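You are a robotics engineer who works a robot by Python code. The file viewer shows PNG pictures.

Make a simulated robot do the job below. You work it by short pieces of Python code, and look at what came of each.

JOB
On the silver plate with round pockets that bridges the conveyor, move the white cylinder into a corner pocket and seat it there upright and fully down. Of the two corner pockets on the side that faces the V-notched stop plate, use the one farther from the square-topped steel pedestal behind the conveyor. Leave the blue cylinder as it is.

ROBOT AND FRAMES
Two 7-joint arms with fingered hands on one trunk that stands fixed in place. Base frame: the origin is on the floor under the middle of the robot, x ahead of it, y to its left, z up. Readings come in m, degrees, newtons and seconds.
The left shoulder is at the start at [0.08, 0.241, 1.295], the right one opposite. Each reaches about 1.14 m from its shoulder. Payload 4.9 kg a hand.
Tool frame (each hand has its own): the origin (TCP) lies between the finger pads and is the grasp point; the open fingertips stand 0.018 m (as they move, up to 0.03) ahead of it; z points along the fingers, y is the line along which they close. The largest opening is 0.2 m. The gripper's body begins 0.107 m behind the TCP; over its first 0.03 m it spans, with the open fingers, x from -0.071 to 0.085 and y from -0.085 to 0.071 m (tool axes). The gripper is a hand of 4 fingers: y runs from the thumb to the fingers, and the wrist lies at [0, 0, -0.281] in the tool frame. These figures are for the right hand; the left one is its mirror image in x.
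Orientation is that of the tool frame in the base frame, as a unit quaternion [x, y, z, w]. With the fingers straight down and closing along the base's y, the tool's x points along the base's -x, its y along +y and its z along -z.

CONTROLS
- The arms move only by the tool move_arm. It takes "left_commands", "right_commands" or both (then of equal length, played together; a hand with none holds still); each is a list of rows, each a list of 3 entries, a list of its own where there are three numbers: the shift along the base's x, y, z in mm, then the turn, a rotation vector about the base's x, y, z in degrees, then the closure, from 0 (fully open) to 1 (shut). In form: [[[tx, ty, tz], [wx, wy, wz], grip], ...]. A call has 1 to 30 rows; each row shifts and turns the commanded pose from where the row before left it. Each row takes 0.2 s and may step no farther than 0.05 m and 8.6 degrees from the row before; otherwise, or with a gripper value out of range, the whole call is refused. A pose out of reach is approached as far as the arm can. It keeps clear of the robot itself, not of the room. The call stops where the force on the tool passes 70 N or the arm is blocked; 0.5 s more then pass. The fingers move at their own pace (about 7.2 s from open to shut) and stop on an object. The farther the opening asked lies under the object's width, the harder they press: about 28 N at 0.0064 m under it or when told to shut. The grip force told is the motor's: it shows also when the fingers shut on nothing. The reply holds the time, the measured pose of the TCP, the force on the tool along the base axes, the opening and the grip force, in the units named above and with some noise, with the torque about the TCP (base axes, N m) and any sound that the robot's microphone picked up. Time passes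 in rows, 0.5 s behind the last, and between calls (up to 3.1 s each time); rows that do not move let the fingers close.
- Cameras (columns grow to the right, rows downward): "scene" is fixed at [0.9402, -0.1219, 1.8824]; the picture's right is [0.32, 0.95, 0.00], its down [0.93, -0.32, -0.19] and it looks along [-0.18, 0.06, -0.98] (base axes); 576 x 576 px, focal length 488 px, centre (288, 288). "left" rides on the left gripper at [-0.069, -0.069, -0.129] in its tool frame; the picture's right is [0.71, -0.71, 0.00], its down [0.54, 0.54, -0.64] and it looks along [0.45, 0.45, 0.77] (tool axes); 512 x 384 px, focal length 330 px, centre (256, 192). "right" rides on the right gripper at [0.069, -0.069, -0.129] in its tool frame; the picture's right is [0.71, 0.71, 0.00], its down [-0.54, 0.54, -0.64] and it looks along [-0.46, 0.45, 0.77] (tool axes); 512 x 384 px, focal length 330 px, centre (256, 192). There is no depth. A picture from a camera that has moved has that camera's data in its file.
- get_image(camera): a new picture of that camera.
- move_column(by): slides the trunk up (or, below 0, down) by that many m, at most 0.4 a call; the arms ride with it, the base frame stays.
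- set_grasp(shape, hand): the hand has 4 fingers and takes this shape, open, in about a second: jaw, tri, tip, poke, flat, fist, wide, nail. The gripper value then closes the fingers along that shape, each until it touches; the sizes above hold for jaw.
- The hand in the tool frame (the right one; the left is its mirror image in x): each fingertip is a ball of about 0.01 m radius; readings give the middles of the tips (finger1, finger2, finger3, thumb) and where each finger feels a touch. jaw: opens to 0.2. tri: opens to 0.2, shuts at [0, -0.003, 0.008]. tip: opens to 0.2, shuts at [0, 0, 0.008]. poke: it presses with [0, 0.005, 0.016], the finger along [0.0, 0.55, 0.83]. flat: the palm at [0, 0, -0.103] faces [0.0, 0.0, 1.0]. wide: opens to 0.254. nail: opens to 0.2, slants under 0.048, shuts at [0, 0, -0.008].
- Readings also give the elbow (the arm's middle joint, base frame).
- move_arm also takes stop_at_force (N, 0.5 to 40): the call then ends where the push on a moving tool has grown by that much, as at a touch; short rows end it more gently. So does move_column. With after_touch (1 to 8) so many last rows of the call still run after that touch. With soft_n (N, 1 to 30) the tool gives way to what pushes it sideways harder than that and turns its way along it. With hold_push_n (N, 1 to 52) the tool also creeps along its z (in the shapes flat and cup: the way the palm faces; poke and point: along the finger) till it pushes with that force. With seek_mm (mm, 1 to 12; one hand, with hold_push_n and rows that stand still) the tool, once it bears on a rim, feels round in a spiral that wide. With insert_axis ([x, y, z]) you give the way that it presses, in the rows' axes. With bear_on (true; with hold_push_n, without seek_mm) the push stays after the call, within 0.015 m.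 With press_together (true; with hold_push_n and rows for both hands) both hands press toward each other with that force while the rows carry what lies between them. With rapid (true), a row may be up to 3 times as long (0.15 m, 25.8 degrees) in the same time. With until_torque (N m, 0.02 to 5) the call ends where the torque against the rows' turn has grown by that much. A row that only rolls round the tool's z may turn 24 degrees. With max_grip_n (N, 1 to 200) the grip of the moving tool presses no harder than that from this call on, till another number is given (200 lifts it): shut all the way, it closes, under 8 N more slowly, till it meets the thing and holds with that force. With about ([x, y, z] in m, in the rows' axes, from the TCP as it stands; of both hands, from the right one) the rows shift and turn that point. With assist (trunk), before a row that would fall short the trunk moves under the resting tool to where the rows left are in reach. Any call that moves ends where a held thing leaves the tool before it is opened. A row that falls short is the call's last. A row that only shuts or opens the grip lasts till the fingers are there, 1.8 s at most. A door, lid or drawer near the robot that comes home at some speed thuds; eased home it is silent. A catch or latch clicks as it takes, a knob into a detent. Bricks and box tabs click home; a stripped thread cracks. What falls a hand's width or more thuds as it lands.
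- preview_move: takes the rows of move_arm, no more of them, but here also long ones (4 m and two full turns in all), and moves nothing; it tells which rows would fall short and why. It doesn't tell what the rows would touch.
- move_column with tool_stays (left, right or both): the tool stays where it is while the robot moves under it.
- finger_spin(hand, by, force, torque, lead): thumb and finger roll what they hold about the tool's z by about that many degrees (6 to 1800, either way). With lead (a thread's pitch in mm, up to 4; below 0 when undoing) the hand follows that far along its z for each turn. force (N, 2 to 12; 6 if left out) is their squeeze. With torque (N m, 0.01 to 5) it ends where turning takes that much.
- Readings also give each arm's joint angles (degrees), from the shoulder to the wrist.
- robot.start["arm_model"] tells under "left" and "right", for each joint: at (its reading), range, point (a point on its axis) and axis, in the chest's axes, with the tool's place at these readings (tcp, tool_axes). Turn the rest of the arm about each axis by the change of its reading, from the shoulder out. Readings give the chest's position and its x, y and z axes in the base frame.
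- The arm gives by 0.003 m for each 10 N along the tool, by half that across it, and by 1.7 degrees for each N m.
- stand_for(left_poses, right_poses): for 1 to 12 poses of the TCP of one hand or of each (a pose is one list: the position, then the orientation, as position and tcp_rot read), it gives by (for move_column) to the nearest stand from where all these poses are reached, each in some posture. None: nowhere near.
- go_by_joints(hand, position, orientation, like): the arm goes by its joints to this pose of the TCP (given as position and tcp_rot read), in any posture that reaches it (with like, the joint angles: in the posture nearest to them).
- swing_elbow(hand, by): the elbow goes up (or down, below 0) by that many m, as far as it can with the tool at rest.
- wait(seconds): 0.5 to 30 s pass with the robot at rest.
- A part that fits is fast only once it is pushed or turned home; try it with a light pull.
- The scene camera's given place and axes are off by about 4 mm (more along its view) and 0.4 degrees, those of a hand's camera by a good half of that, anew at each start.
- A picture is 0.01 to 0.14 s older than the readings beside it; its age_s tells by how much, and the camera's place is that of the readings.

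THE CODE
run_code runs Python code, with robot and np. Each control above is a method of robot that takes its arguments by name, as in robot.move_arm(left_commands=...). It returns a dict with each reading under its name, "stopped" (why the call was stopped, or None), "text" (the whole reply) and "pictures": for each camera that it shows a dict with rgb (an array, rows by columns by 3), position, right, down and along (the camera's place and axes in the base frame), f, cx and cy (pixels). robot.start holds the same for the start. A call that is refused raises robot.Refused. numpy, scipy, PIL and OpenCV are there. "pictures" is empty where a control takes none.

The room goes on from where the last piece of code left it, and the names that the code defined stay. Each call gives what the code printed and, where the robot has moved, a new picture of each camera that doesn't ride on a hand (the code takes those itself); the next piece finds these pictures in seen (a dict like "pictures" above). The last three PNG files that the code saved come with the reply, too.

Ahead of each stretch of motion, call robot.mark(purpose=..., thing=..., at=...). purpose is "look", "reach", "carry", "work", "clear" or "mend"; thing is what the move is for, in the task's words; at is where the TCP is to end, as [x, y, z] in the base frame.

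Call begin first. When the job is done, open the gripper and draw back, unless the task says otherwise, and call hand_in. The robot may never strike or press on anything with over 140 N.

Request:
begin()

```text
The code runs in /workdir/runs/start0.
time: 0.0
left_position: [0.7546, 0.3062, 1.1865]
left_tcp_rot: [0.0, 1.0, 0.0, -0.001]
left_ft_force: [-0.2, -0.5, 0.0]
left_ft_torque: [0.0, -0.02, 0.01]
left_grip_width: 0.1999
left_grasp_force: 0.0
left_shape: jaw
left_fingertips: [[-0.1094, -0.0001, 0.0083], [0.0005, 0.1098, 0.0078], [0.1107, 0.0002, 0.0085], [0.0006, -0.1106, 0.0082]]
left_joint angles: [46.6, 98.8, -77.6, 84.7, -82.3, 102.9, -50.0]
left_elbow: [0.4108, 0.5339, 1.375]
right_position: [0.7423, -0.3572, 1.2001]
right_tcp_rot: [0.0, 1.0, 0.0, -0.001]
right_ft_force: [1.1, 0.5, -0.5]
right_ft_torque: [0.02, -0.05, -0.01]
right_grip_width: 0.2001
right_grasp_force: 0.1
right_shape: jaw
right_fingertips: [[0.109, -0.0005, 0.007], [-0.0001, 0.1096, 0.0089], [-0.1095, -0.0005, 0.0079], [0.0003, -0.109, 0.0084]]
right_joint angles: [47.5, 89.4, -64.3, 84.8, 86.7, -115.4, -53.7]
right_elbow: [0.4116, -0.5472, 1.3053]
trunk travel left (down, up): [-0.313, 0.527]
chest position: [0.0065, -0.0002, 1.2959]
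chest axes: [[1.0, 0.0, -0.0054], [0.0, 1.0, 0.0002], [0.0054, -0.0002, 1.0]]
at 0 s; pictures: scene
```

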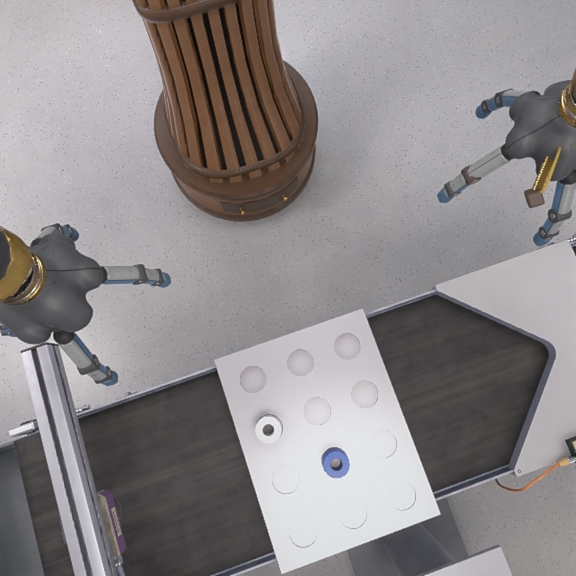

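```python
from PIL import Image
import cv2
print(robot.start.keys())
P={}
for c in ['scene','left','right']:
    r=robot.get_image(camera=c)
    p=r['pictures'][c]; P[c]=p
    print(c,{k:v for k,v in p.items() if k!='rgb'})
    im=Image.fromarray(p['rgb']); im=im.resize((im.width*2,im.height*2),Image.LANCZOS); im.save(c+'0.png')
print(robot.start['arm_model'])
```

```text
dict_keys(['stopped', 'text', 'time', 'left_position', 'left_tcp_rot', 'left_ft_force', 'left_ft_torque', 'left_grip_width', 'left_grasp_force', 'left_shape', 'left_fingertips', 'left_joint angles', 'left_elbow', 'right_position', 'right_tcp_rot', 'right_ft_force', 'right_ft_torque', 'right_grip_width', 'right_grasp_force', 'right_shape', 'right_fingertips', 'right_joint angles', 'right_elbow', 'trunk travel left (down, up)', 'chest position', 'chest axes', 'pictures', 'arm_model'])
scene {'position': array([ 0.9402, -0.1219,  1.8824]), 'right': array([0.323 , 0.9464, 0.    ]), 'down': array([ 0.9294, -0.3172, -0.1888]), 'along': array([-0.1786,  0.061 , -0.982 ]), 'f': 487.6, 'cx': 288.0, 'cy': 288.0, 'age_s': 0.038}
left {'position': array([0.823 , 0.2368, 1.3149]), 'right': array([-7.071e-01, -7.071e-01, -3.000e-04]), 'down': array([-0.5407,  0.5406,  0.6445]), 'along': array([-0.4556,  0.4559, -0.7646]), 'f': 330.4, 'cx': 256.0, 'cy': 192.0, 'age_s': 0.033}
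right {'position': array([ 0.6729, -0.4276,  1.3295]), 'right': array([-0.7069,  0.7073,  0.001 ]), 'down': array([0.5422, 0.541 , 0.6429]), 'along': array([ 0.4542,  0.455 , -0.766 ]), 'f': 330.4, 'cx': 256.0, 'cy': 192.0, 'age_s': 0.043}
{'left': {'at': [46.57, 98.82, -77.57, 84.7, -82.33, 102.88, -50.03], 'range': [[-107.0, 107.0], [-66.0, 124.0], [-147.0, 147.0], [2.0, 147.0], [-164.0, 164.0], [-115.0, 115.0], [-172.0, 172.0]], 'point': [[0.0724, 0.2412, 0.1108], [0.073, 0.2411, 0.0005], [0.1641, 0.3374, 0.0216], [0.4049, 0.5333, 0.0796], [0.5286, 0.4828, 0.1157], [0.7378, 0.3071, 0.1802], [0.7384, 0.3071, 0.1102]], 'axis': [[-0.0054, 0.0002, 1.0], [0.7262, -0.6875, 0.004], [-0.6785, -0.7176, -0.1569], [0.2644, -0.0394, -0.9636], [-0.745, 0.6261, -0.2301], [0.6422, 0.7665, 0.0063], [-0.0097, -0.0001, 1.0]], 'slides': [False, False, False, False, False, False, False], 'tcp': [0.7405, 0.3071, -0.1005], 'tool_axes': [[-1.0, -0.0002, -0.0097], [-0.0002, 1.0, 0.0001], [0.0097, 0.0001, -1.0]]}, 'right': {'at': [47.5, 89.43, -64.25, 84.76, 86.66, -115.38, -53.66], 'range': [[-107.0, 107.0], [-66.0, 124.0], [-147.0, 147.0], [2.0, 147.0], [-164.0, 164.0], [-115.0, 115.0], [-172.0, 172.0]], 'point': [[0.0724, -0.2407, 0.1109], [0.073, -0.2407, 0.0006], [0.1637, -0.3396, -0.0003], [0.4027, -0.5454, 0.0159], [0.5236, -0.5073, 0.0715], [0.7267, -0.357, 0.1938], [0.7274, -0.3571, 0.1238]], 'axis': [[0.0054, -0.0002, -1.0], [-0.7373, -0.6756, -0.0039], [0.6756, -0.7373, -0.0063], [-0.319, -0.3, 0.899], [0.7236, 0.5355, 0.4355], [0.5924, -0.8056, 0.0062], [0.0097, -0.0005, -1.0]], 'slides': [False, False, False, False, False, False, False], 'tcp': [0.7295, -0.3572, -0.0869], 'tool_axes': [[-1.0, 0.0002, -0.0097], [0.0002, 1.0, -0.0005], [0.0097, -0.0005, -1.0]]}}
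at 0 s; pictures: scene0.png, left0.png, right0.png
```

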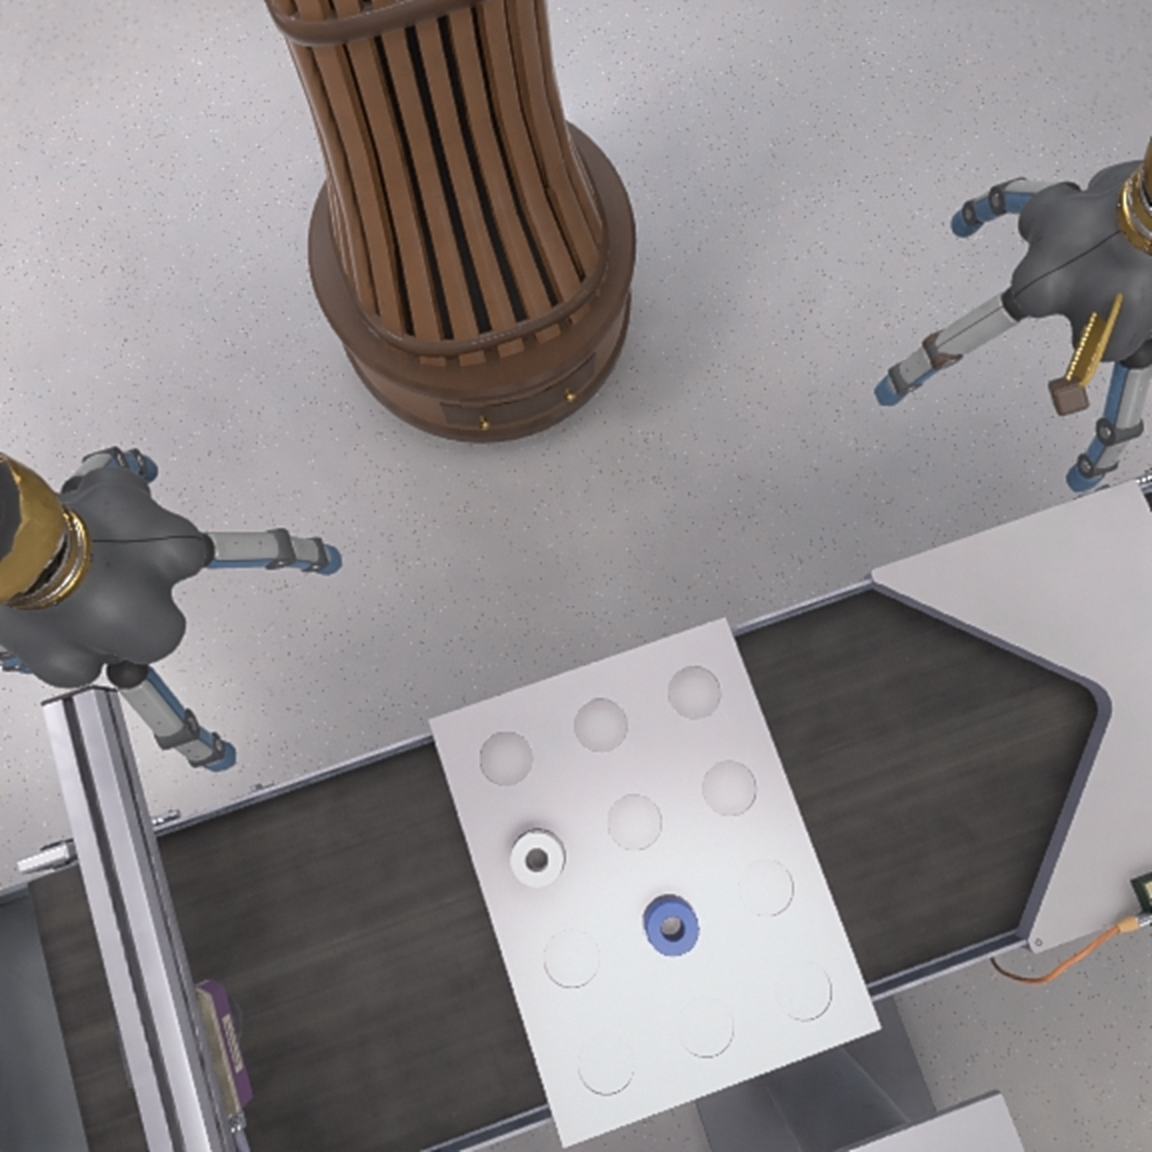

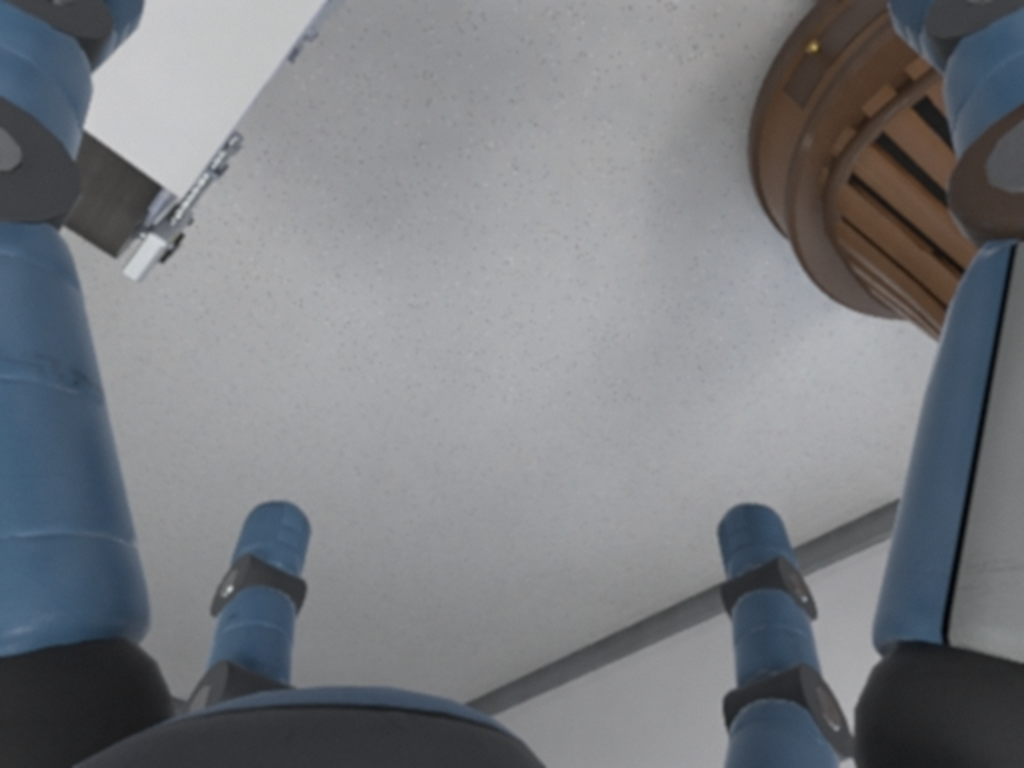

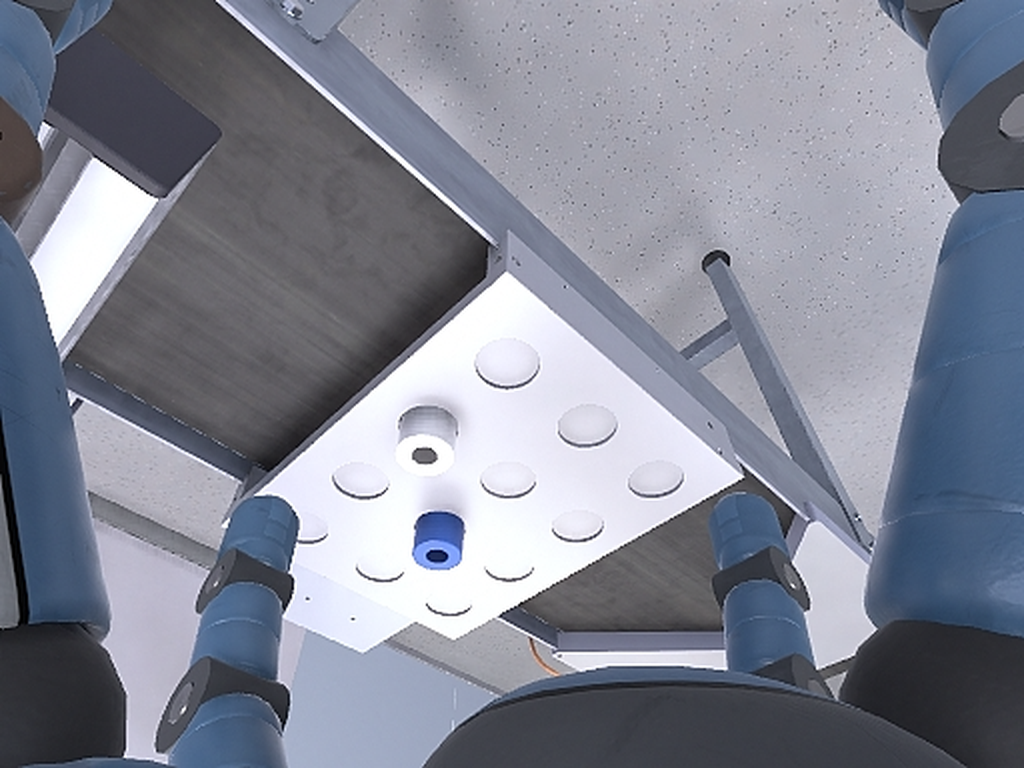

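```python
def avg(c,n=8):
    a=[];
    for i in range(n):
        p=robot.get_image(camera=c)['pictures'][c]; a.append(p['rgb'].astype(float))
    p=dict(p); p['rgb']=np.mean(a,0); return p
S=avg('scene'); R0=avg('right')
def crop(p,x0,y0,x1,y1,s,name,lo=None,hi=None):
    a=p['rgb'][y0:y1,x0:x1].astype(float)
    if lo is not None: a=(a-lo)/(hi-lo)*255
    a=np.clip(a,0,255).astype(np.uint8)
    Image.fromarray(a).resize(((x1-x0)*s,(y1-y0)*s),Image.BICUBIC).save(name)
crop(S,200,296,456,576,4,'a.png')
crop(R0,100,100,400,340,4,'b.png')
crop(S,236,320,396,490,6,'c.png',120,255)
print(robot.get_image(camera='scene')['time'] if 'time' in r else r.keys())
```

```text
dict_keys(['stopped', 'text', 'taken', 'pictures'])
at 0 s; pictures: a.png, b.png, c.png
```

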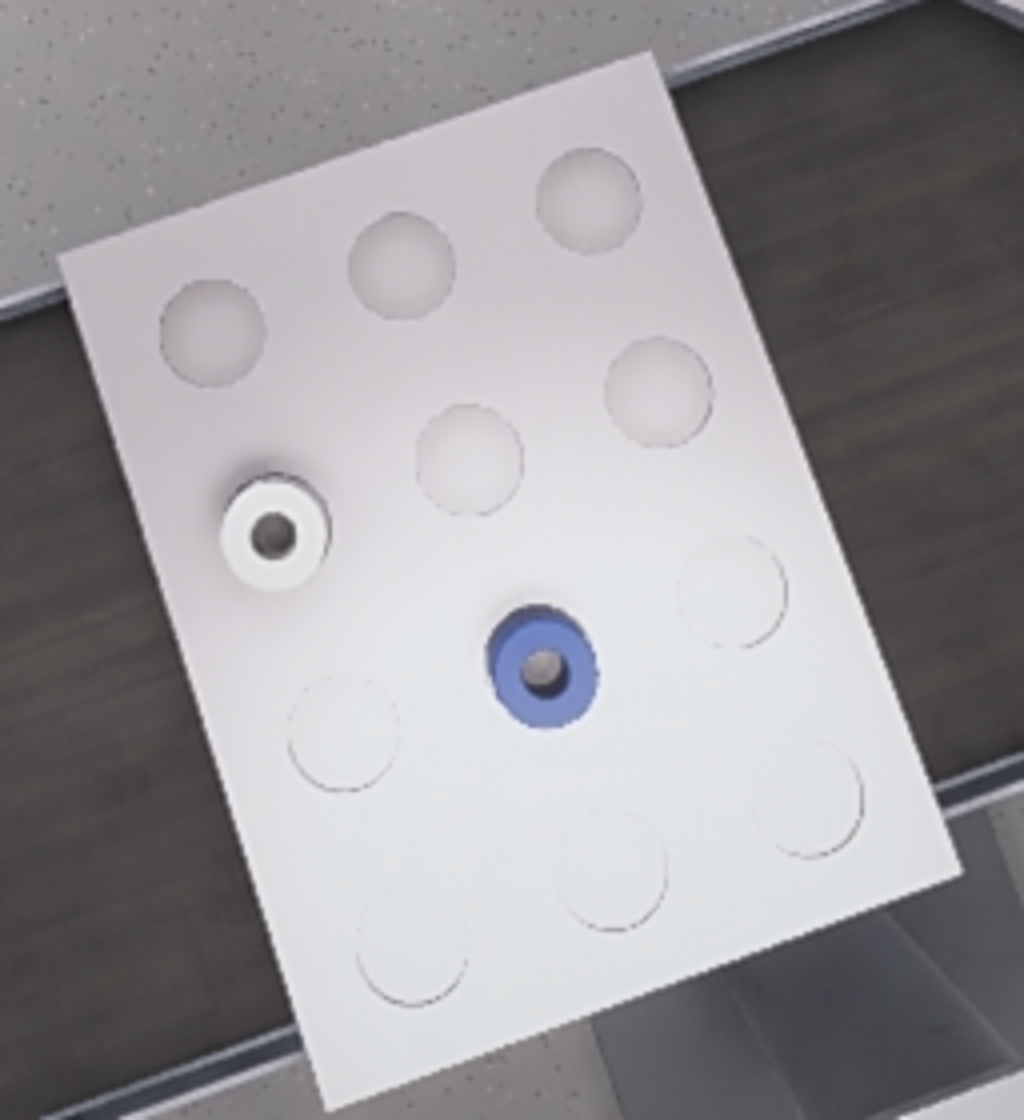

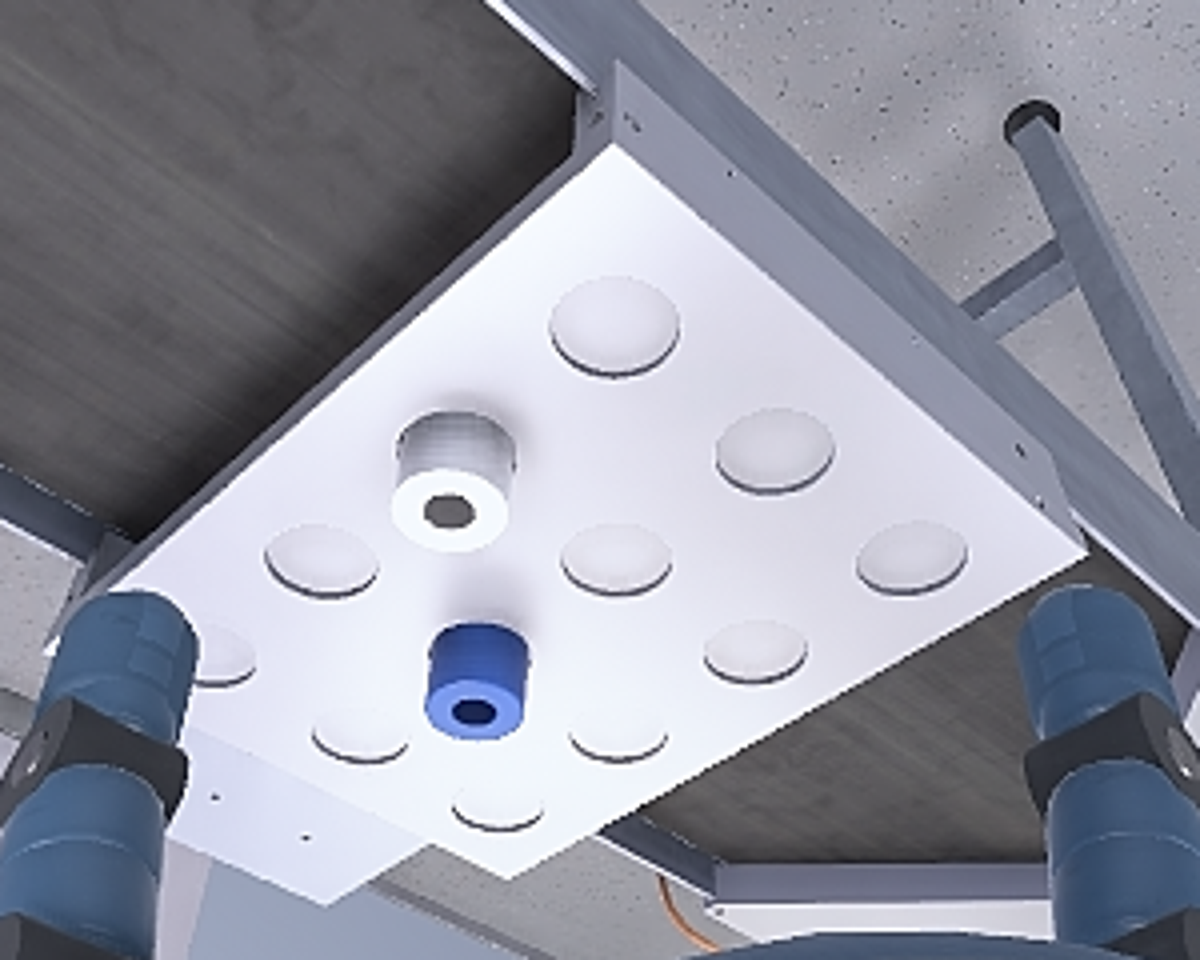

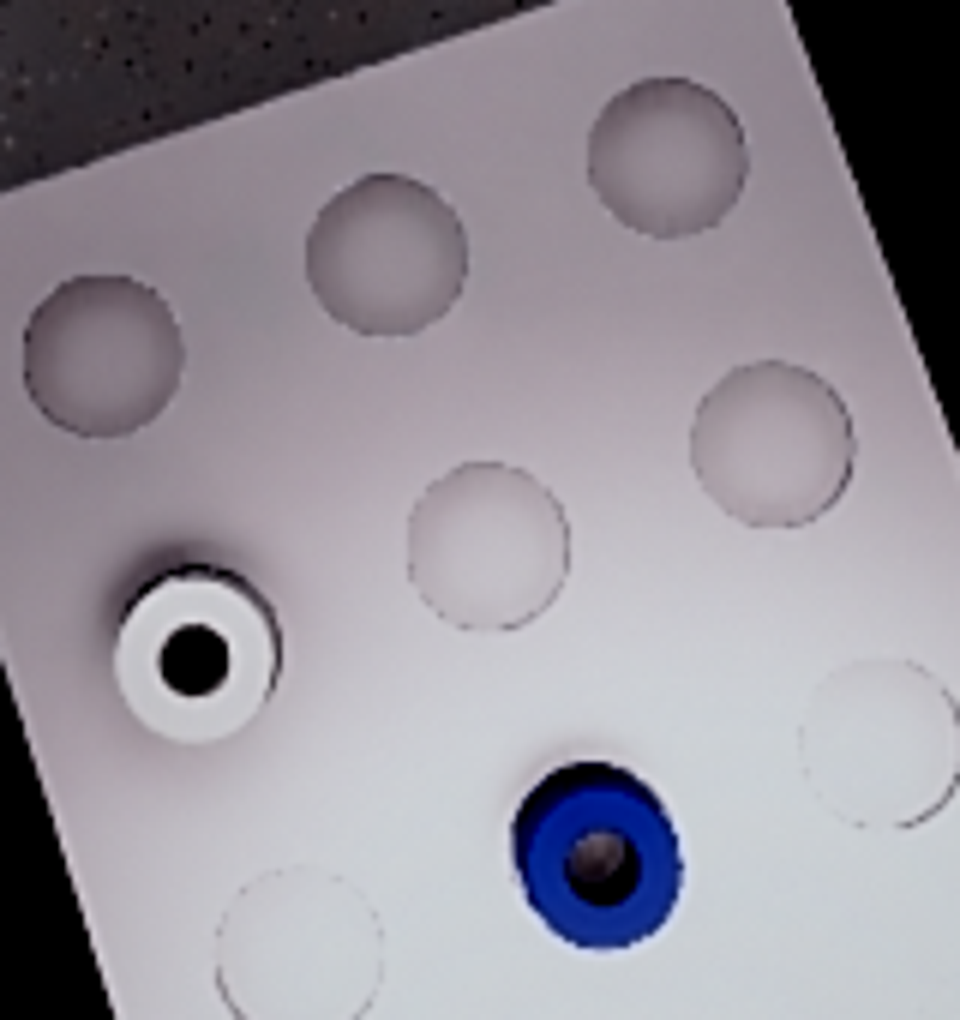

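```python
def ray(p,u,v):
    d=p['along']+p['right']*(u-p['cx'])/p['f']+p['down']*(v-p['cy'])/p['f']; return d/np.linalg.norm(d)
def tri(obs):
    A=np.zeros((3,3));b=np.zeros(3)
    for p,u,v in obs:
        d=ray(p,u,v);M=np.eye(3)-np.outer(d,d);A+=M;b+=M@p['position']
    X=np.linalg.solve(A,b)
    e=[np.linalg.norm(np.cross(X-p['position'],ray(p,u,v))) for p,u,v in obs]
    return X,e
def proj(p,X):
    d=np.asarray(X)-p['position']; z=d@p['along']
    return np.stack([p['cx']+p['f']*(d@p['right'])/z,p['cy']+p['f']*(d@p['down'])/z],-1)
def onz(p,u,v,z):
    d=ray(p,u,v); return p['position']+d*(z-p['position'][2])/d[2]
sa=lambda u,v:(200+u/4,296+v/4); rb=lambda u,v:(100+u/4,100+v/4)
pts={'c00':((58,257),(615,141)),'c01':((651,51),(1088,553)),'c11':((963,872),(508,880)),
'p00':((212.5,333),(615,327)),'p01':((402,266),(774.5,451)),'p02':((588.5,201),(912,558)),
'p11':((470,460),(616,560)),'p12':((659,392),(756,652)),'p20':((344,733),(321,561)),'p22':((733,592),(618,735)),
'white':((273,536),(449,511)),'blue':((545,672),(474,711))}
np.set_printoptions(precision=4,suppress=True)
for k,(a,b) in pts.items():
    X,e=tri([(S,*sa(*a)),(R0,*rb(*b))]); print(k,X,np.array(e))
```

```text
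c00 [ 0.8537 -0.2489  0.8938] [0.0016 0.0016]
c01 [0.8519 0.069  0.8992] [0.0007 0.0007]
c11 [1.265  0.0678 0.9062] [0.0033 0.0033]
p00 [ 0.9149 -0.1874  0.8966] [0.0022 0.0022]
p01 [ 0.9142 -0.0873  0.8976] [0.002 0.002]
p02 [0.9135 0.0123 0.8992] [0.0013 0.0013]
p11 [ 1.0142 -0.0874  0.8996] [0.0028 0.0028]
p12 [1.013  0.0121 0.9007] [0.002 0.002]
p20 [ 1.1141 -0.1875  0.9003] [0.0037 0.0037]
p22 [1.1131 0.012  0.9022] [0.0027 0.0027]
white [ 1.0142 -0.1878  0.935 ] [0.0029 0.0029]
blue [ 1.1123 -0.0882  0.9373] [0.0033 0.0033]
at 0 s; pictures: none, as the robot has not moved
```

```python
from scipy.spatial.transform import Rotation as Rot
crop(S,0,320,160,576,4,'a.png'); crop(R0,0,0,200,240,4,'b.png')
for a,b in [((115,688),(222,132)),((115,688),(165,198)),((105,686),(165,198)),((45,704),(45,122))]:
    print(tri([(S,a[0]/2,a[1]/2),(R0,b[0]/2,b[1]/2)]))
Rdown=Rot.from_quat([0,1,0,0])
def ori(tilt,yaw,az=0):
    return Rot.from_euler('z',az,degrees=True)*Rot.from_euler('y',-tilt,degrees=True)*Rot.from_euler('z',yaw,degrees=True)*Rdown
p0=np.array(robot.start['right_position']); q0=Rot.from_quat(robot.start['right_tcp_rot'])
for yaw in (45,-45):
  for tilt in (0,12,15,17,19,21,24):
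    Rr=ori(tilt,yaw)
    r=robot.stand_for(right_poses=[[1.014,-0.188,0.93]+list(Rr.as_quat()),[0.9135,0.012,0.93]+list(Rr.as_quat())])
    rv=np.degrees((Rr*q0.inv()).as_rotvec())
    pv=robot.preview_move(right_commands=[[list((np.array([1.014,-0.188,0.93])-p0)*1000),list(rv),0.5]])
    print(yaw,tilt,Rr.apply([0,0,1]),r['text'],'|',pv['text'])
```

```text
(array([ 0.7753, -0.4368,  1.1411]), [np.float64(0.00262739115246697), np.float64(0.0026273911524668874)])
(array([ 0.7827, -0.4315,  1.1683]), [np.float64(0.008552306056969761), np.float64(0.008552306056969699)])
(array([ 0.7797, -0.4331,  1.1742]), [np.float64(0.006265284478220344), np.float64(0.006265284478220501)])
(array([ 0.7787, -0.4653,  1.1836]), [np.float64(0.0007160101214570859), np.float64(0.0007160101214572146)])
45 0 [ 0.  0. -1.] by: None | right hand would fall short: row 1 (row 1: the arm is stretched; short by 0.105 m and 11.0 degrees; no clear posture reaches the last pose from here; it does with the tool turned by [0.0, -30.0, 0.0] degrees about the base axes; with assist the robot looks for a place from which the rows are in reach)
right fingertips at the last pose, as now bent (base frame): [[0.936, -0.265, 0.922], [0.936, -0.111, 0.922], [1.09, -0.111, 0.923], [1.09, -0.266, 0.923]]
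45 12 [ 0.2079  0.     -0.9781] by: None | right hand would fall short: row 1 (row 1: the arm is stretched; short by 0.025 m and 3.0 degrees; no clear posture reaches the last pose from here; it does with the tool turned by [21.0, -21.0, 4.0] degrees about the base axes; with assist the robot looks for a place from which the rows are in reach)
right fingertips at the last pose, as now bent (base frame): [[0.939, -0.265, 0.906], [0.939, -0.111, 0.907], [1.09, -0.111, 0.939], [1.09, -0.266, 0.939]]
45 15 [ 0.2588  0.     -0.9659] by: None | every row is in reach
right fingertips at the last pose, as now bent (base frame): [[0.94, -0.265, 0.903], [0.94, -0.111, 0.903], [1.089, -0.111, 0.943], [1.09, -0.266, 0.943]]
45 17 [ 0.2924  0.     -0.9563] by: None | every row is in reach
right fingertips at the last pose, as now bent (base frame): [[0.941, -0.265, 0.9], [0.941, -0.111, 0.9], [1.089, -0.111, 0.946], [1.089, -0.266, 0.946]]
45 19 [ 0.3256  0.     -0.9455] by: None | every row is in reach
right fingertips at the last pose, as now bent (base frame): [[0.942, -0.265, 0.898], [0.942, -0.111, 0.898], [1.088, -0.111, 0.948], [1.089, -0.266, 0.948]]
45 21 [ 0.3584  0.     -0.9336] by: None | every row is in reach
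right fingertips at the last pose, as now bent (base frame): [[0.944, -0.265, 0.895], [0.944, -0.111, 0.895], [1.087, -0.111, 0.951], [1.088, -0.266, 0.951]]
45 24 [ 0.4067  0.     -0.9135] by: None | every row is in reach
right fingertips at the last pose, as now bent (base frame): [[0.946, -0.265, 0.892], [0.946, -0.111, 0.892], [1.086, -0.111, 0.955], [1.087, -0.266, 0.955]]
-45 0 [ 0.  0. -1.] by: None | right hand would fall short: row 1 (row 1: the arm is stretched; short by 0.105 m and 11.0 degrees; no clear posture reaches the last pose from here; it does with the tool turned by [0.0, -30.0, 0.0] degrees about the base axes; with assist the robot looks for a place from which the rows are in reach)
right fingertips at the last pose, as now bent (base frame): [[0.936, -0.111, 0.922], [1.09, -0.111, 0.922], [1.09, -0.265, 0.923], [0.935, -0.266, 0.923]]
-45 12 [ 0.2079  0.     -0.9781] by: None | right hand would fall short: row 1 (row 1: the arm is stretched; short by 0.026 m and 3.0 degrees; no clear posture reaches the last pose from here; it does with the tool turned by [21.0, -21.0, 4.0] degrees about the base axes; with assist the robot looks for a place from which the rows are in reach)
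right fingertips at the last pose, as now bent (base frame): [[0.939, -0.111, 0.906], [1.09, -0.111, 0.939], [1.09, -0.265, 0.939], [0.938, -0.266, 0.907]]
-45 15 [ 0.2588  0.     -0.9659] by: None | every row is in reach
right fingertips at the last pose, as now bent (base frame): [[0.94, -0.111, 0.903], [1.089, -0.111, 0.943], [1.089, -0.265, 0.943], [0.94, -0.266, 0.903]]
-45 17 [ 0.2924 -0.     -0.9563] by: None | every row is in reach
right fingertips at the last pose, as now bent (base frame): [[0.941, -0.111, 0.9], [1.089, -0.111, 0.945], [1.089, -0.265, 0.946], [0.941, -0.266, 0.9]]
-45 19 [ 0.3256 -0.     -0.9455] by: None | every row is in reach
right fingertips at the last pose, as now bent (base frame): [[0.942, -0.111, 0.898], [1.088, -0.111, 0.948], [1.088, -0.265, 0.948], [0.942, -0.266, 0.898]]
-45 21 [ 0.3584  0.     -0.9336] by: None | every row is in reach
right fingertips at the last pose, as now bent (base frame): [[0.944, -0.111, 0.895], [1.088, -0.111, 0.951], [1.087, -0.265, 0.951], [0.943, -0.266, 0.895]]
-45 24 [ 0.4067 -0.     -0.9135] by: None | every row is in reach
right fingertips at the last pose, as now bent (base frame): [[0.946, -0.111, 0.892], [1.086, -0.111, 0.955], [1.086, -0.265, 0.955], [0.945, -0.266, 0.892]]
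at 0 s; pictures: scene, a.png, b.png
```

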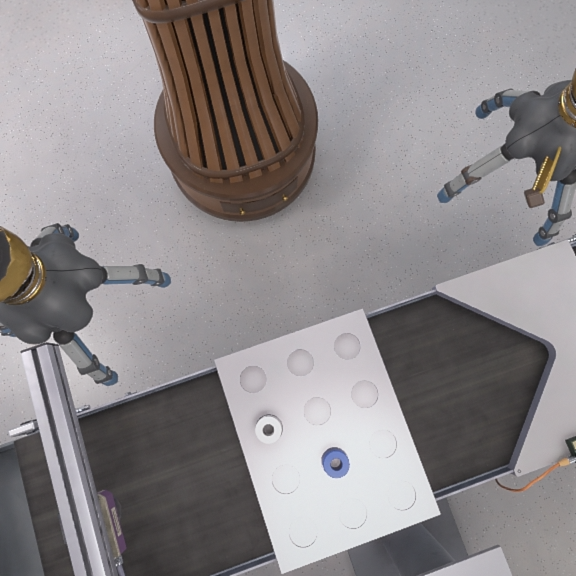

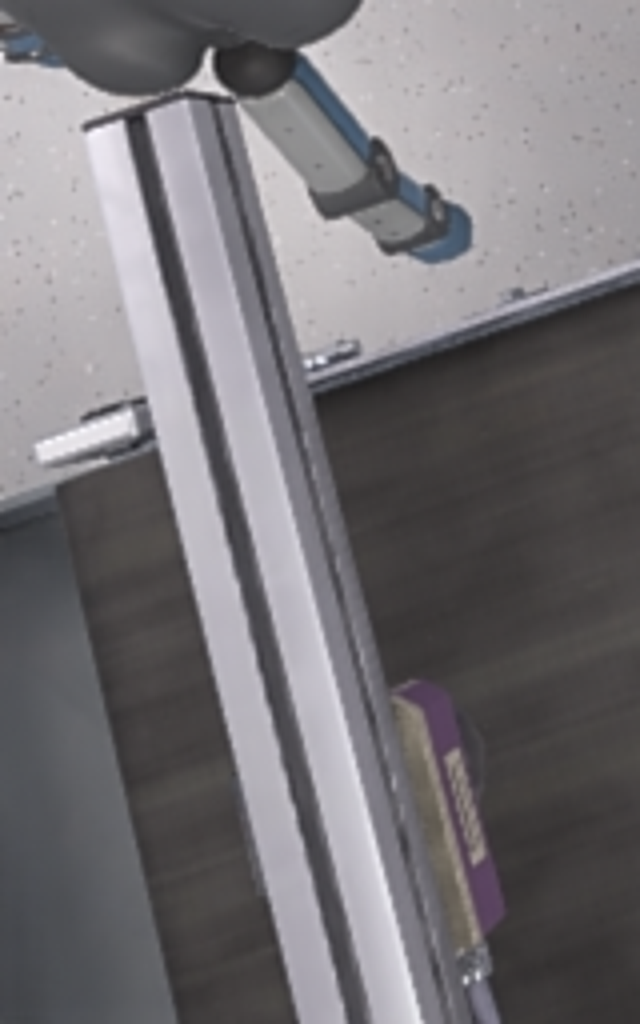

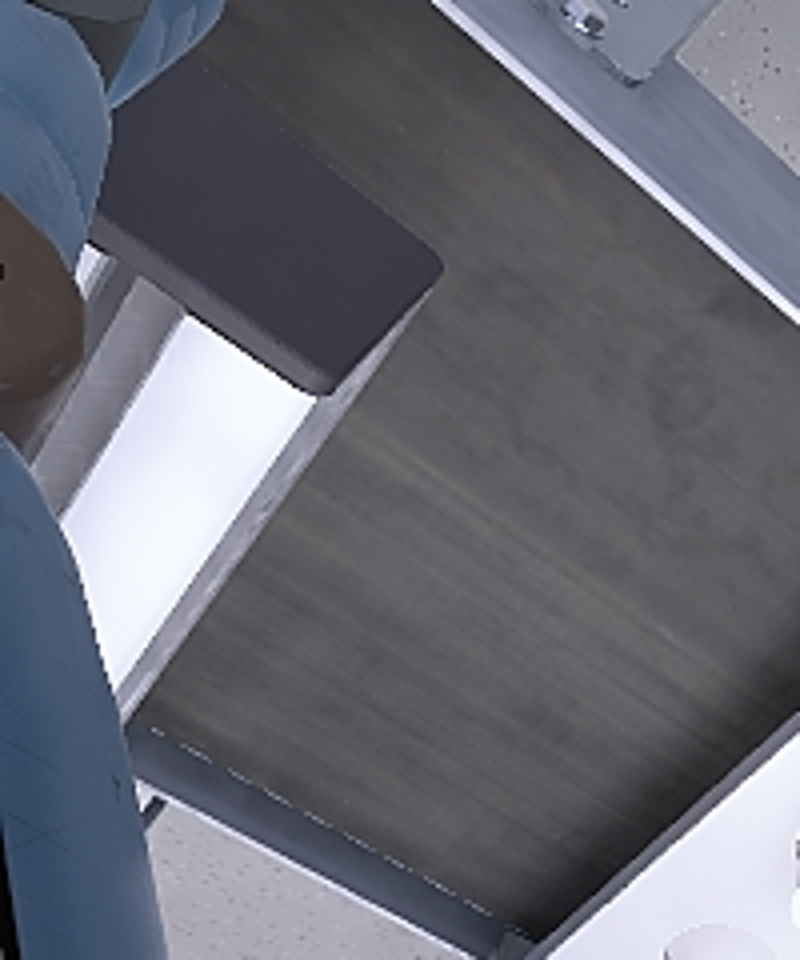

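```python
AM=robot.start['arm_model']['right']
def fk(q):
    Rm=np.eye(3);t=np.zeros(3);out=[]
    for i in range(7):
        a=np.array(AM['axis'][i]);a/=np.linalg.norm(a);pt=np.array(AM['point'][i])
        out.append(Rm@pt+t)
        Ri=Rot.from_rotvec(a*np.radians(q[i]-AM['at'][i])).as_matrix()
        t=t+Rm@(pt-Ri@pt);Rm=Rm@Ri
    return out,Rm@np.array(AM['tcp'])+t
for e in (2,10,20,25,30,35,40,50):
    q=list(AM['at']);q[3]=e;o,_=fk(q);print(e,np.linalg.norm(o[5]-o[1]))
sh=np.array([0.0795,-0.241,1.297])
for tilt in (14,15,16,17,18,19,20):
    w=np.array([1.012,-0.188,0.93])-0.281*ori(tilt,45,3).apply([0,0,1]);print(tilt,np.linalg.norm(w-sh),np.linalg.norm((w-sh)[:2]))
from scipy.optimize import least_squares
def pert(p,d):
    q=dict(p);Rr=Rot.from_rotvec(d[3:6]);q['position']=p['position']+d[:3]
    for k in('right','down','along'):q[k]=Rr.apply(p[k])
    return q
def model(x):
    x0,y0,z0,th,px,py,h=x[:7];c,s=np.cos(th),np.sin(th)
    g=lambda i,j,dz=0:np.array([x0+c*i*px-s*j*py,y0+s*i*px+c*j*py,z0+dz])
    M={k:g(int(k[1]),int(k[2])) for k in pts if k[0]=='p'}
    M['white']=g(1,0,h)+[x[7],x[8],0];M['blue']=g(2,1,h)+[x[9],x[10],0]
    M['c00']=g(x[11],x[12]);M['c01']=g(x[11],x[13]);M['c11']=g(x[14],x[13]);return M
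def res(x):
    M=model(x);a=pert(S,x[15:21]);b=pert(R0,x[21:27]);r=[]
    for k,(u,v) in pts.items():
        r+=list((proj(a,M[k])-sa(*u))/0.3)+list((proj(b,M[k])-rb(*v))/0.3)
    r+=list(x[7:11]/0.001)+list(x[15:18]/0.004)+list(x[18:21]/np.radians(.35))+list(x[21:24]/0.002)+list(x[24:27]/np.radians(.2))
    return np.array(r)
xi=np.r_[0.914,-0.187,0.9,0,0.1,0.1,0.037,0,0,0,0,-.6,-.6,2.6,3.5,np.zeros(12)]
so=least_squares(res,xi,x_scale='jac');print(so.x,so.cost);print(np.sqrt(np.diag(np.linalg.inv(so.jac.T@so.jac)))[:7]);print(model(so.x))
```

```text
2 0.8614060734098223
10 0.8640362870500684
20 0.8614142522393128
25 0.8576455012994276
30 0.8522468291329545
35 0.8452285632752276
40 0.8366041314675838
50 0.8146058324169455
14 0.8711496436097399 0.8660256138526387
15 0.8665642511673739 0.8612775689767995
16 0.8620136717925873 0.8565516781438798
17 0.8574998568506195 0.8518493809071962
18 0.8530247757679164 0.8471721096326439
19 0.8485904152118496 0.8425212890623659
20 0.8441987781919059 0.8378983358807467
[ 0.9078 -0.1943  0.9051  0.0025  0.0991  0.099   0.0352 -0.0001 -0.0001
 -0.0007 -0.0002 -0.6133 -0.6119  2.5695  3.5459 -0.002  -0.0033  0.0027
 -0.0057  0.0034 -0.0026  0.0005  0.0008 -0.0007 -0.001   0.0062  0.001 ] 7.464925942318718
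[0.0028 0.0027 0.005  0.0032 0.0008 0.0008 0.0008]
{'p00': array([ 0.9078, -0.1943,  0.9051]), 'p01': array([ 0.9076, -0.0953,  0.9051]), 'p02': array([0.9074, 0.0038, 0.9051]), 'p11': array([ 1.0067, -0.095 ,  0.9051]), 'p12': array([1.0064, 0.004 , 0.9051]), 'p20': array([ 1.106 , -0.1938,  0.9051]), 'p22': array([1.1055, 0.0043, 0.9051]), 'white': array([ 1.0068, -0.1941,  0.9403]), 'blue': array([ 1.105 , -0.095 ,  0.9403]), 'c00': array([ 0.8472, -0.255 ,  0.9051]), 'c01': array([0.8464, 0.06  , 0.9051]), 'c11': array([1.2585, 0.061 , 0.9051])}
at 0 s; pictures: none, as the robot has not moved
```

```python
Rg=ori(18,45,3)
def rows_from(ps,Rs,gs):
    return [[[float(v) for v in (ps[i]-ps[i-1])*1000],[float(v) for v in np.degrees((Rs[i]*Rs[i-1].inv()).as_rotvec())],float(gs[i])] for i in range(1,len(ps))]
def bez(C,s):
    C=[np.array(c,float) for c in C]
    while len(C)>1: C=[(1-s)*a+s*b for a,b in zip(C[:-1],C[1:])]
    return C[0]
ease=lambda t:t*t*(3-2*t)
hov=np.array([1.004,-0.192,0.995])
N=24
ss=[ease(i/N) for i in range(N+1)]
ps=[bez([p0,p0+[0.03,0.12,0.0],hov+[-0.05,0,0.09],hov],s) for s in ss]
rv=(Rg*q0.inv()).as_rotvec()
Rs=[Rot.from_rotvec(rv*ease(min(1,i/(N-4))))*q0 for i in range(N+1)]
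gs=[min(0.62,0.62*i/22) for i in range(N+1)]
rows=rows_from(ps,Rs,gs)
lo=np.array([0.77,-0.485,1.13]);hi=np.array([1.4,-0.43,1.185])
for i in range(0,N+1,2):
    r_=0.11-0.1*gs[max(0,i-2)]
    T=ps[i]+Rs[i].apply([[r_,0,.008],[0,r_,.008],[-r_,0,.008],[0,-r_,.008],[.069,-.069,-.129]])
    d=np.linalg.norm(np.maximum(0,np.maximum(lo-T,T-hi)),axis=1)
    print(i,ps[i],d,np.linalg.norm(ps[i]+Rs[i].apply([0,0,-.281])-sh))
print(robot.preview_move(right_commands=rows)['text'])
```

```text
0 [ 0.7423 -0.3572  1.2001] [0.1559 0.185  0.0731 0.0286 0.1736] 0.6981720313579631
2 [ 0.7442 -0.3502  1.2   ] [0.1562 0.1919 0.0827 0.0243 0.172 ] 0.6964313725964059
4 [ 0.7513 -0.3318  1.1983] [0.1514 0.204  0.1075 0.0115 0.1668] 0.6935107264734434
6 [ 0.7664 -0.3063  1.1922] [0.1456 0.2216 0.1413 0.0265 0.1568] 0.6937480218734404
8 [ 0.7913 -0.2784  1.1793] [0.141  0.2405 0.1783 0.0623 0.1433] 0.7006651844812282
10 [ 0.8255 -0.252   1.1587] [0.1441 0.2577 0.2133 0.0979 0.1331] 0.71554420159988
12 [ 0.8657 -0.2296  1.1313] [0.1593 0.2708 0.2425 0.1302 0.1287] 0.7371873772344544
14 [ 0.9068 -0.2128  1.0998] [0.1786 0.282  0.2647 0.1589 0.1274] 0.7624848208965017
16 [ 0.9435 -0.2016  1.0676] [0.1992 0.2922 0.282  0.1856 0.1307] 0.7875417528706717
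18 [ 0.972  -0.1954  1.0385] [0.219  0.3012 0.2944 0.2084 0.1355] 0.8091217474909022
20 [ 0.9908 -0.1928  1.0154] [0.236  0.3084 0.3018 0.2258 0.1377] 0.8259039679361475
22 [ 1.0009 -0.1921  1.0003] [0.248  0.3119 0.3049 0.2379 0.1386] 0.8363805797180252
24 [ 1.004 -0.192  0.995] [0.2539 0.3107 0.3039 0.2447 0.139 ] 0.8396833660419267
every row is in reach
right fingertips at the last pose, as now bent (base frame): [[0.936, -0.273, 0.964], [0.928, -0.119, 0.964], [1.074, -0.111, 1.012], [1.083, -0.266, 1.012]]
at 0 s; pictures: scene
```

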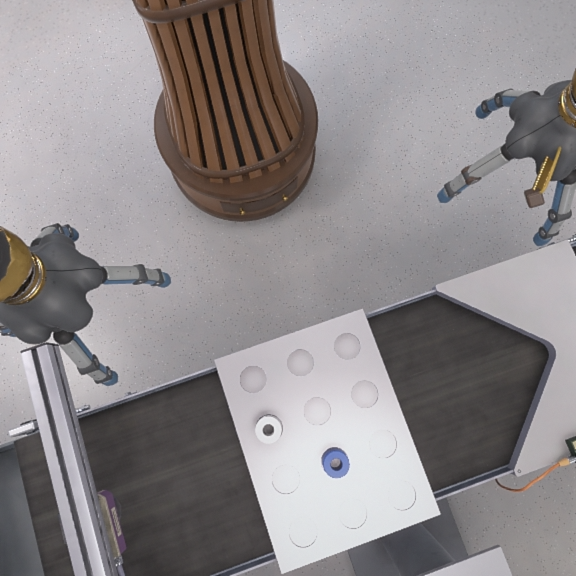

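```python
ps=[bez([p0,p0+[-0.005,0.15,0.015],hov+[-0.05,0,0.09],hov],s) for s in ss]
Rs=[Rot.from_rotvec(rv*ease(np.clip((i-4)/(N-7),0,1)))*q0 for i in range(N+1)]
rows=rows_from(ps,Rs,gs)
dm=[]
for i in range(N+1):
    r_=0.11-0.1*gs[max(0,i-2)]
    T=ps[i]+Rs[i].apply([[r_,0,.008],[0,r_,.008],[-r_,0,.008],[0,-r_,.008],[.069,-.069,-.129]])
    dm.append(np.linalg.norm(np.maximum(0,np.maximum(lo-T,T-hi)),axis=1).min())
print(np.array(dm))
pv=robot.preview_move(right_commands=rows)['text'];print(pv)
def show(r):
    print('stopped',r['stopped'])
    print('\n'.join(l for l in r['text'].split('\n') if not l.startswith('left')))
if min(dm)>=dm[0]-1e-4 and pv.startswith('every'):
    robot.mark(purpose='reach',thing='white cylinder',at=[float(v) for v in hov])
    r=robot.move_arm(right_commands=rows);show(r);r1=r
    cmd=hov.copy()
    R1=avg('right');crop(R1,0,0,512,384,2,'a.png');print({k:v for k,v in R1.items() if k!='rgb'})
```

```text
[0.0286 0.0287 0.0288 0.0284 0.0266 0.0276 0.0373 0.0535 0.0718 0.0894
 0.1061 0.1215 0.1355 0.1431 0.14   0.138  0.1374 0.1379 0.1382 0.1383
 0.1383 0.1384 0.1386 0.1389 0.139 ]
every row is in reach
right fingertips at the last pose, as now bent (base frame): [[0.936, -0.273, 0.964], [0.928, -0.119, 0.964], [1.074, -0.111, 1.012], [1.083, -0.266, 1.012]]
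at 0 s; pictures: scene
```

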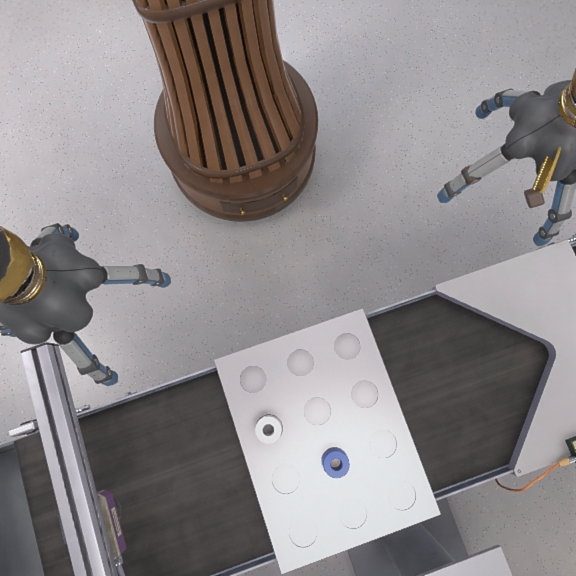

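```python
ps=[bez([p0,p0+[-0.012,0.15,0.02],hov+[-0.05,0,0.09],hov],s) for s in ss]
rows=rows_from(ps,Rs,gs)
robot.mark(purpose='reach',thing='white cylinder',at=[float(v) for v in hov])
r=robot.move_arm(right_commands=rows);show(r);r1=r
cmd=hov.copy()
R1=avg('right');crop(R1,0,0,512,384,2,'a.png');print({k:v for k,v in R1.items() if k!='rgb'})
```

```text
stopped None
time: 6.1
right_position: [1.0021, -0.1923, 0.9955]
right_tcp_rot: [-0.402, 0.902, -0.056, 0.147]
right_ft_force: [0.0, -0.7, 0.3]
right_ft_torque: [-0.01, 0.02, -0.03]
right_grip_width: 0.0759
right_grasp_force: 0.0
right_shape: jaw
right_fingertips: [[0.0481, 0.0001, 0.0079], [0.0004, 0.0481, 0.0086], [-0.0481, -0.0001, 0.0078], [-0.0002, -0.0485, 0.0084]]
right_joint angles: [18.2, 87.7, -89.0, 44.3, 80.3, -72.0, -110.8]
right_elbow: [0.5169, -0.3445, 1.2769]
right joints allow a turn about the tool's z of: [290.0, -60.0]
trunk travel left (down, up): [-0.313, 0.527]
chest position: [0.0075, 0.0005, 1.295]
chest axes: [[1.0, 0.0, -0.006], [0.0, 1.0, -0.0007], [0.006, 0.0007, 1.0]]
{'position': array([ 0.9666, -0.2936,  1.1179]), 'right': array([-0.9488, -0.0508, -0.312 ]), 'down': array([-0.2416,  0.7529,  0.6122]), 'along': array([ 0.2038,  0.6561, -0.7266]), 'f': 330.4, 'cx': 256.0, 'cy': 192.0, 'age_s': 0.044}
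at 6 s; pictures: scene, a.png
```

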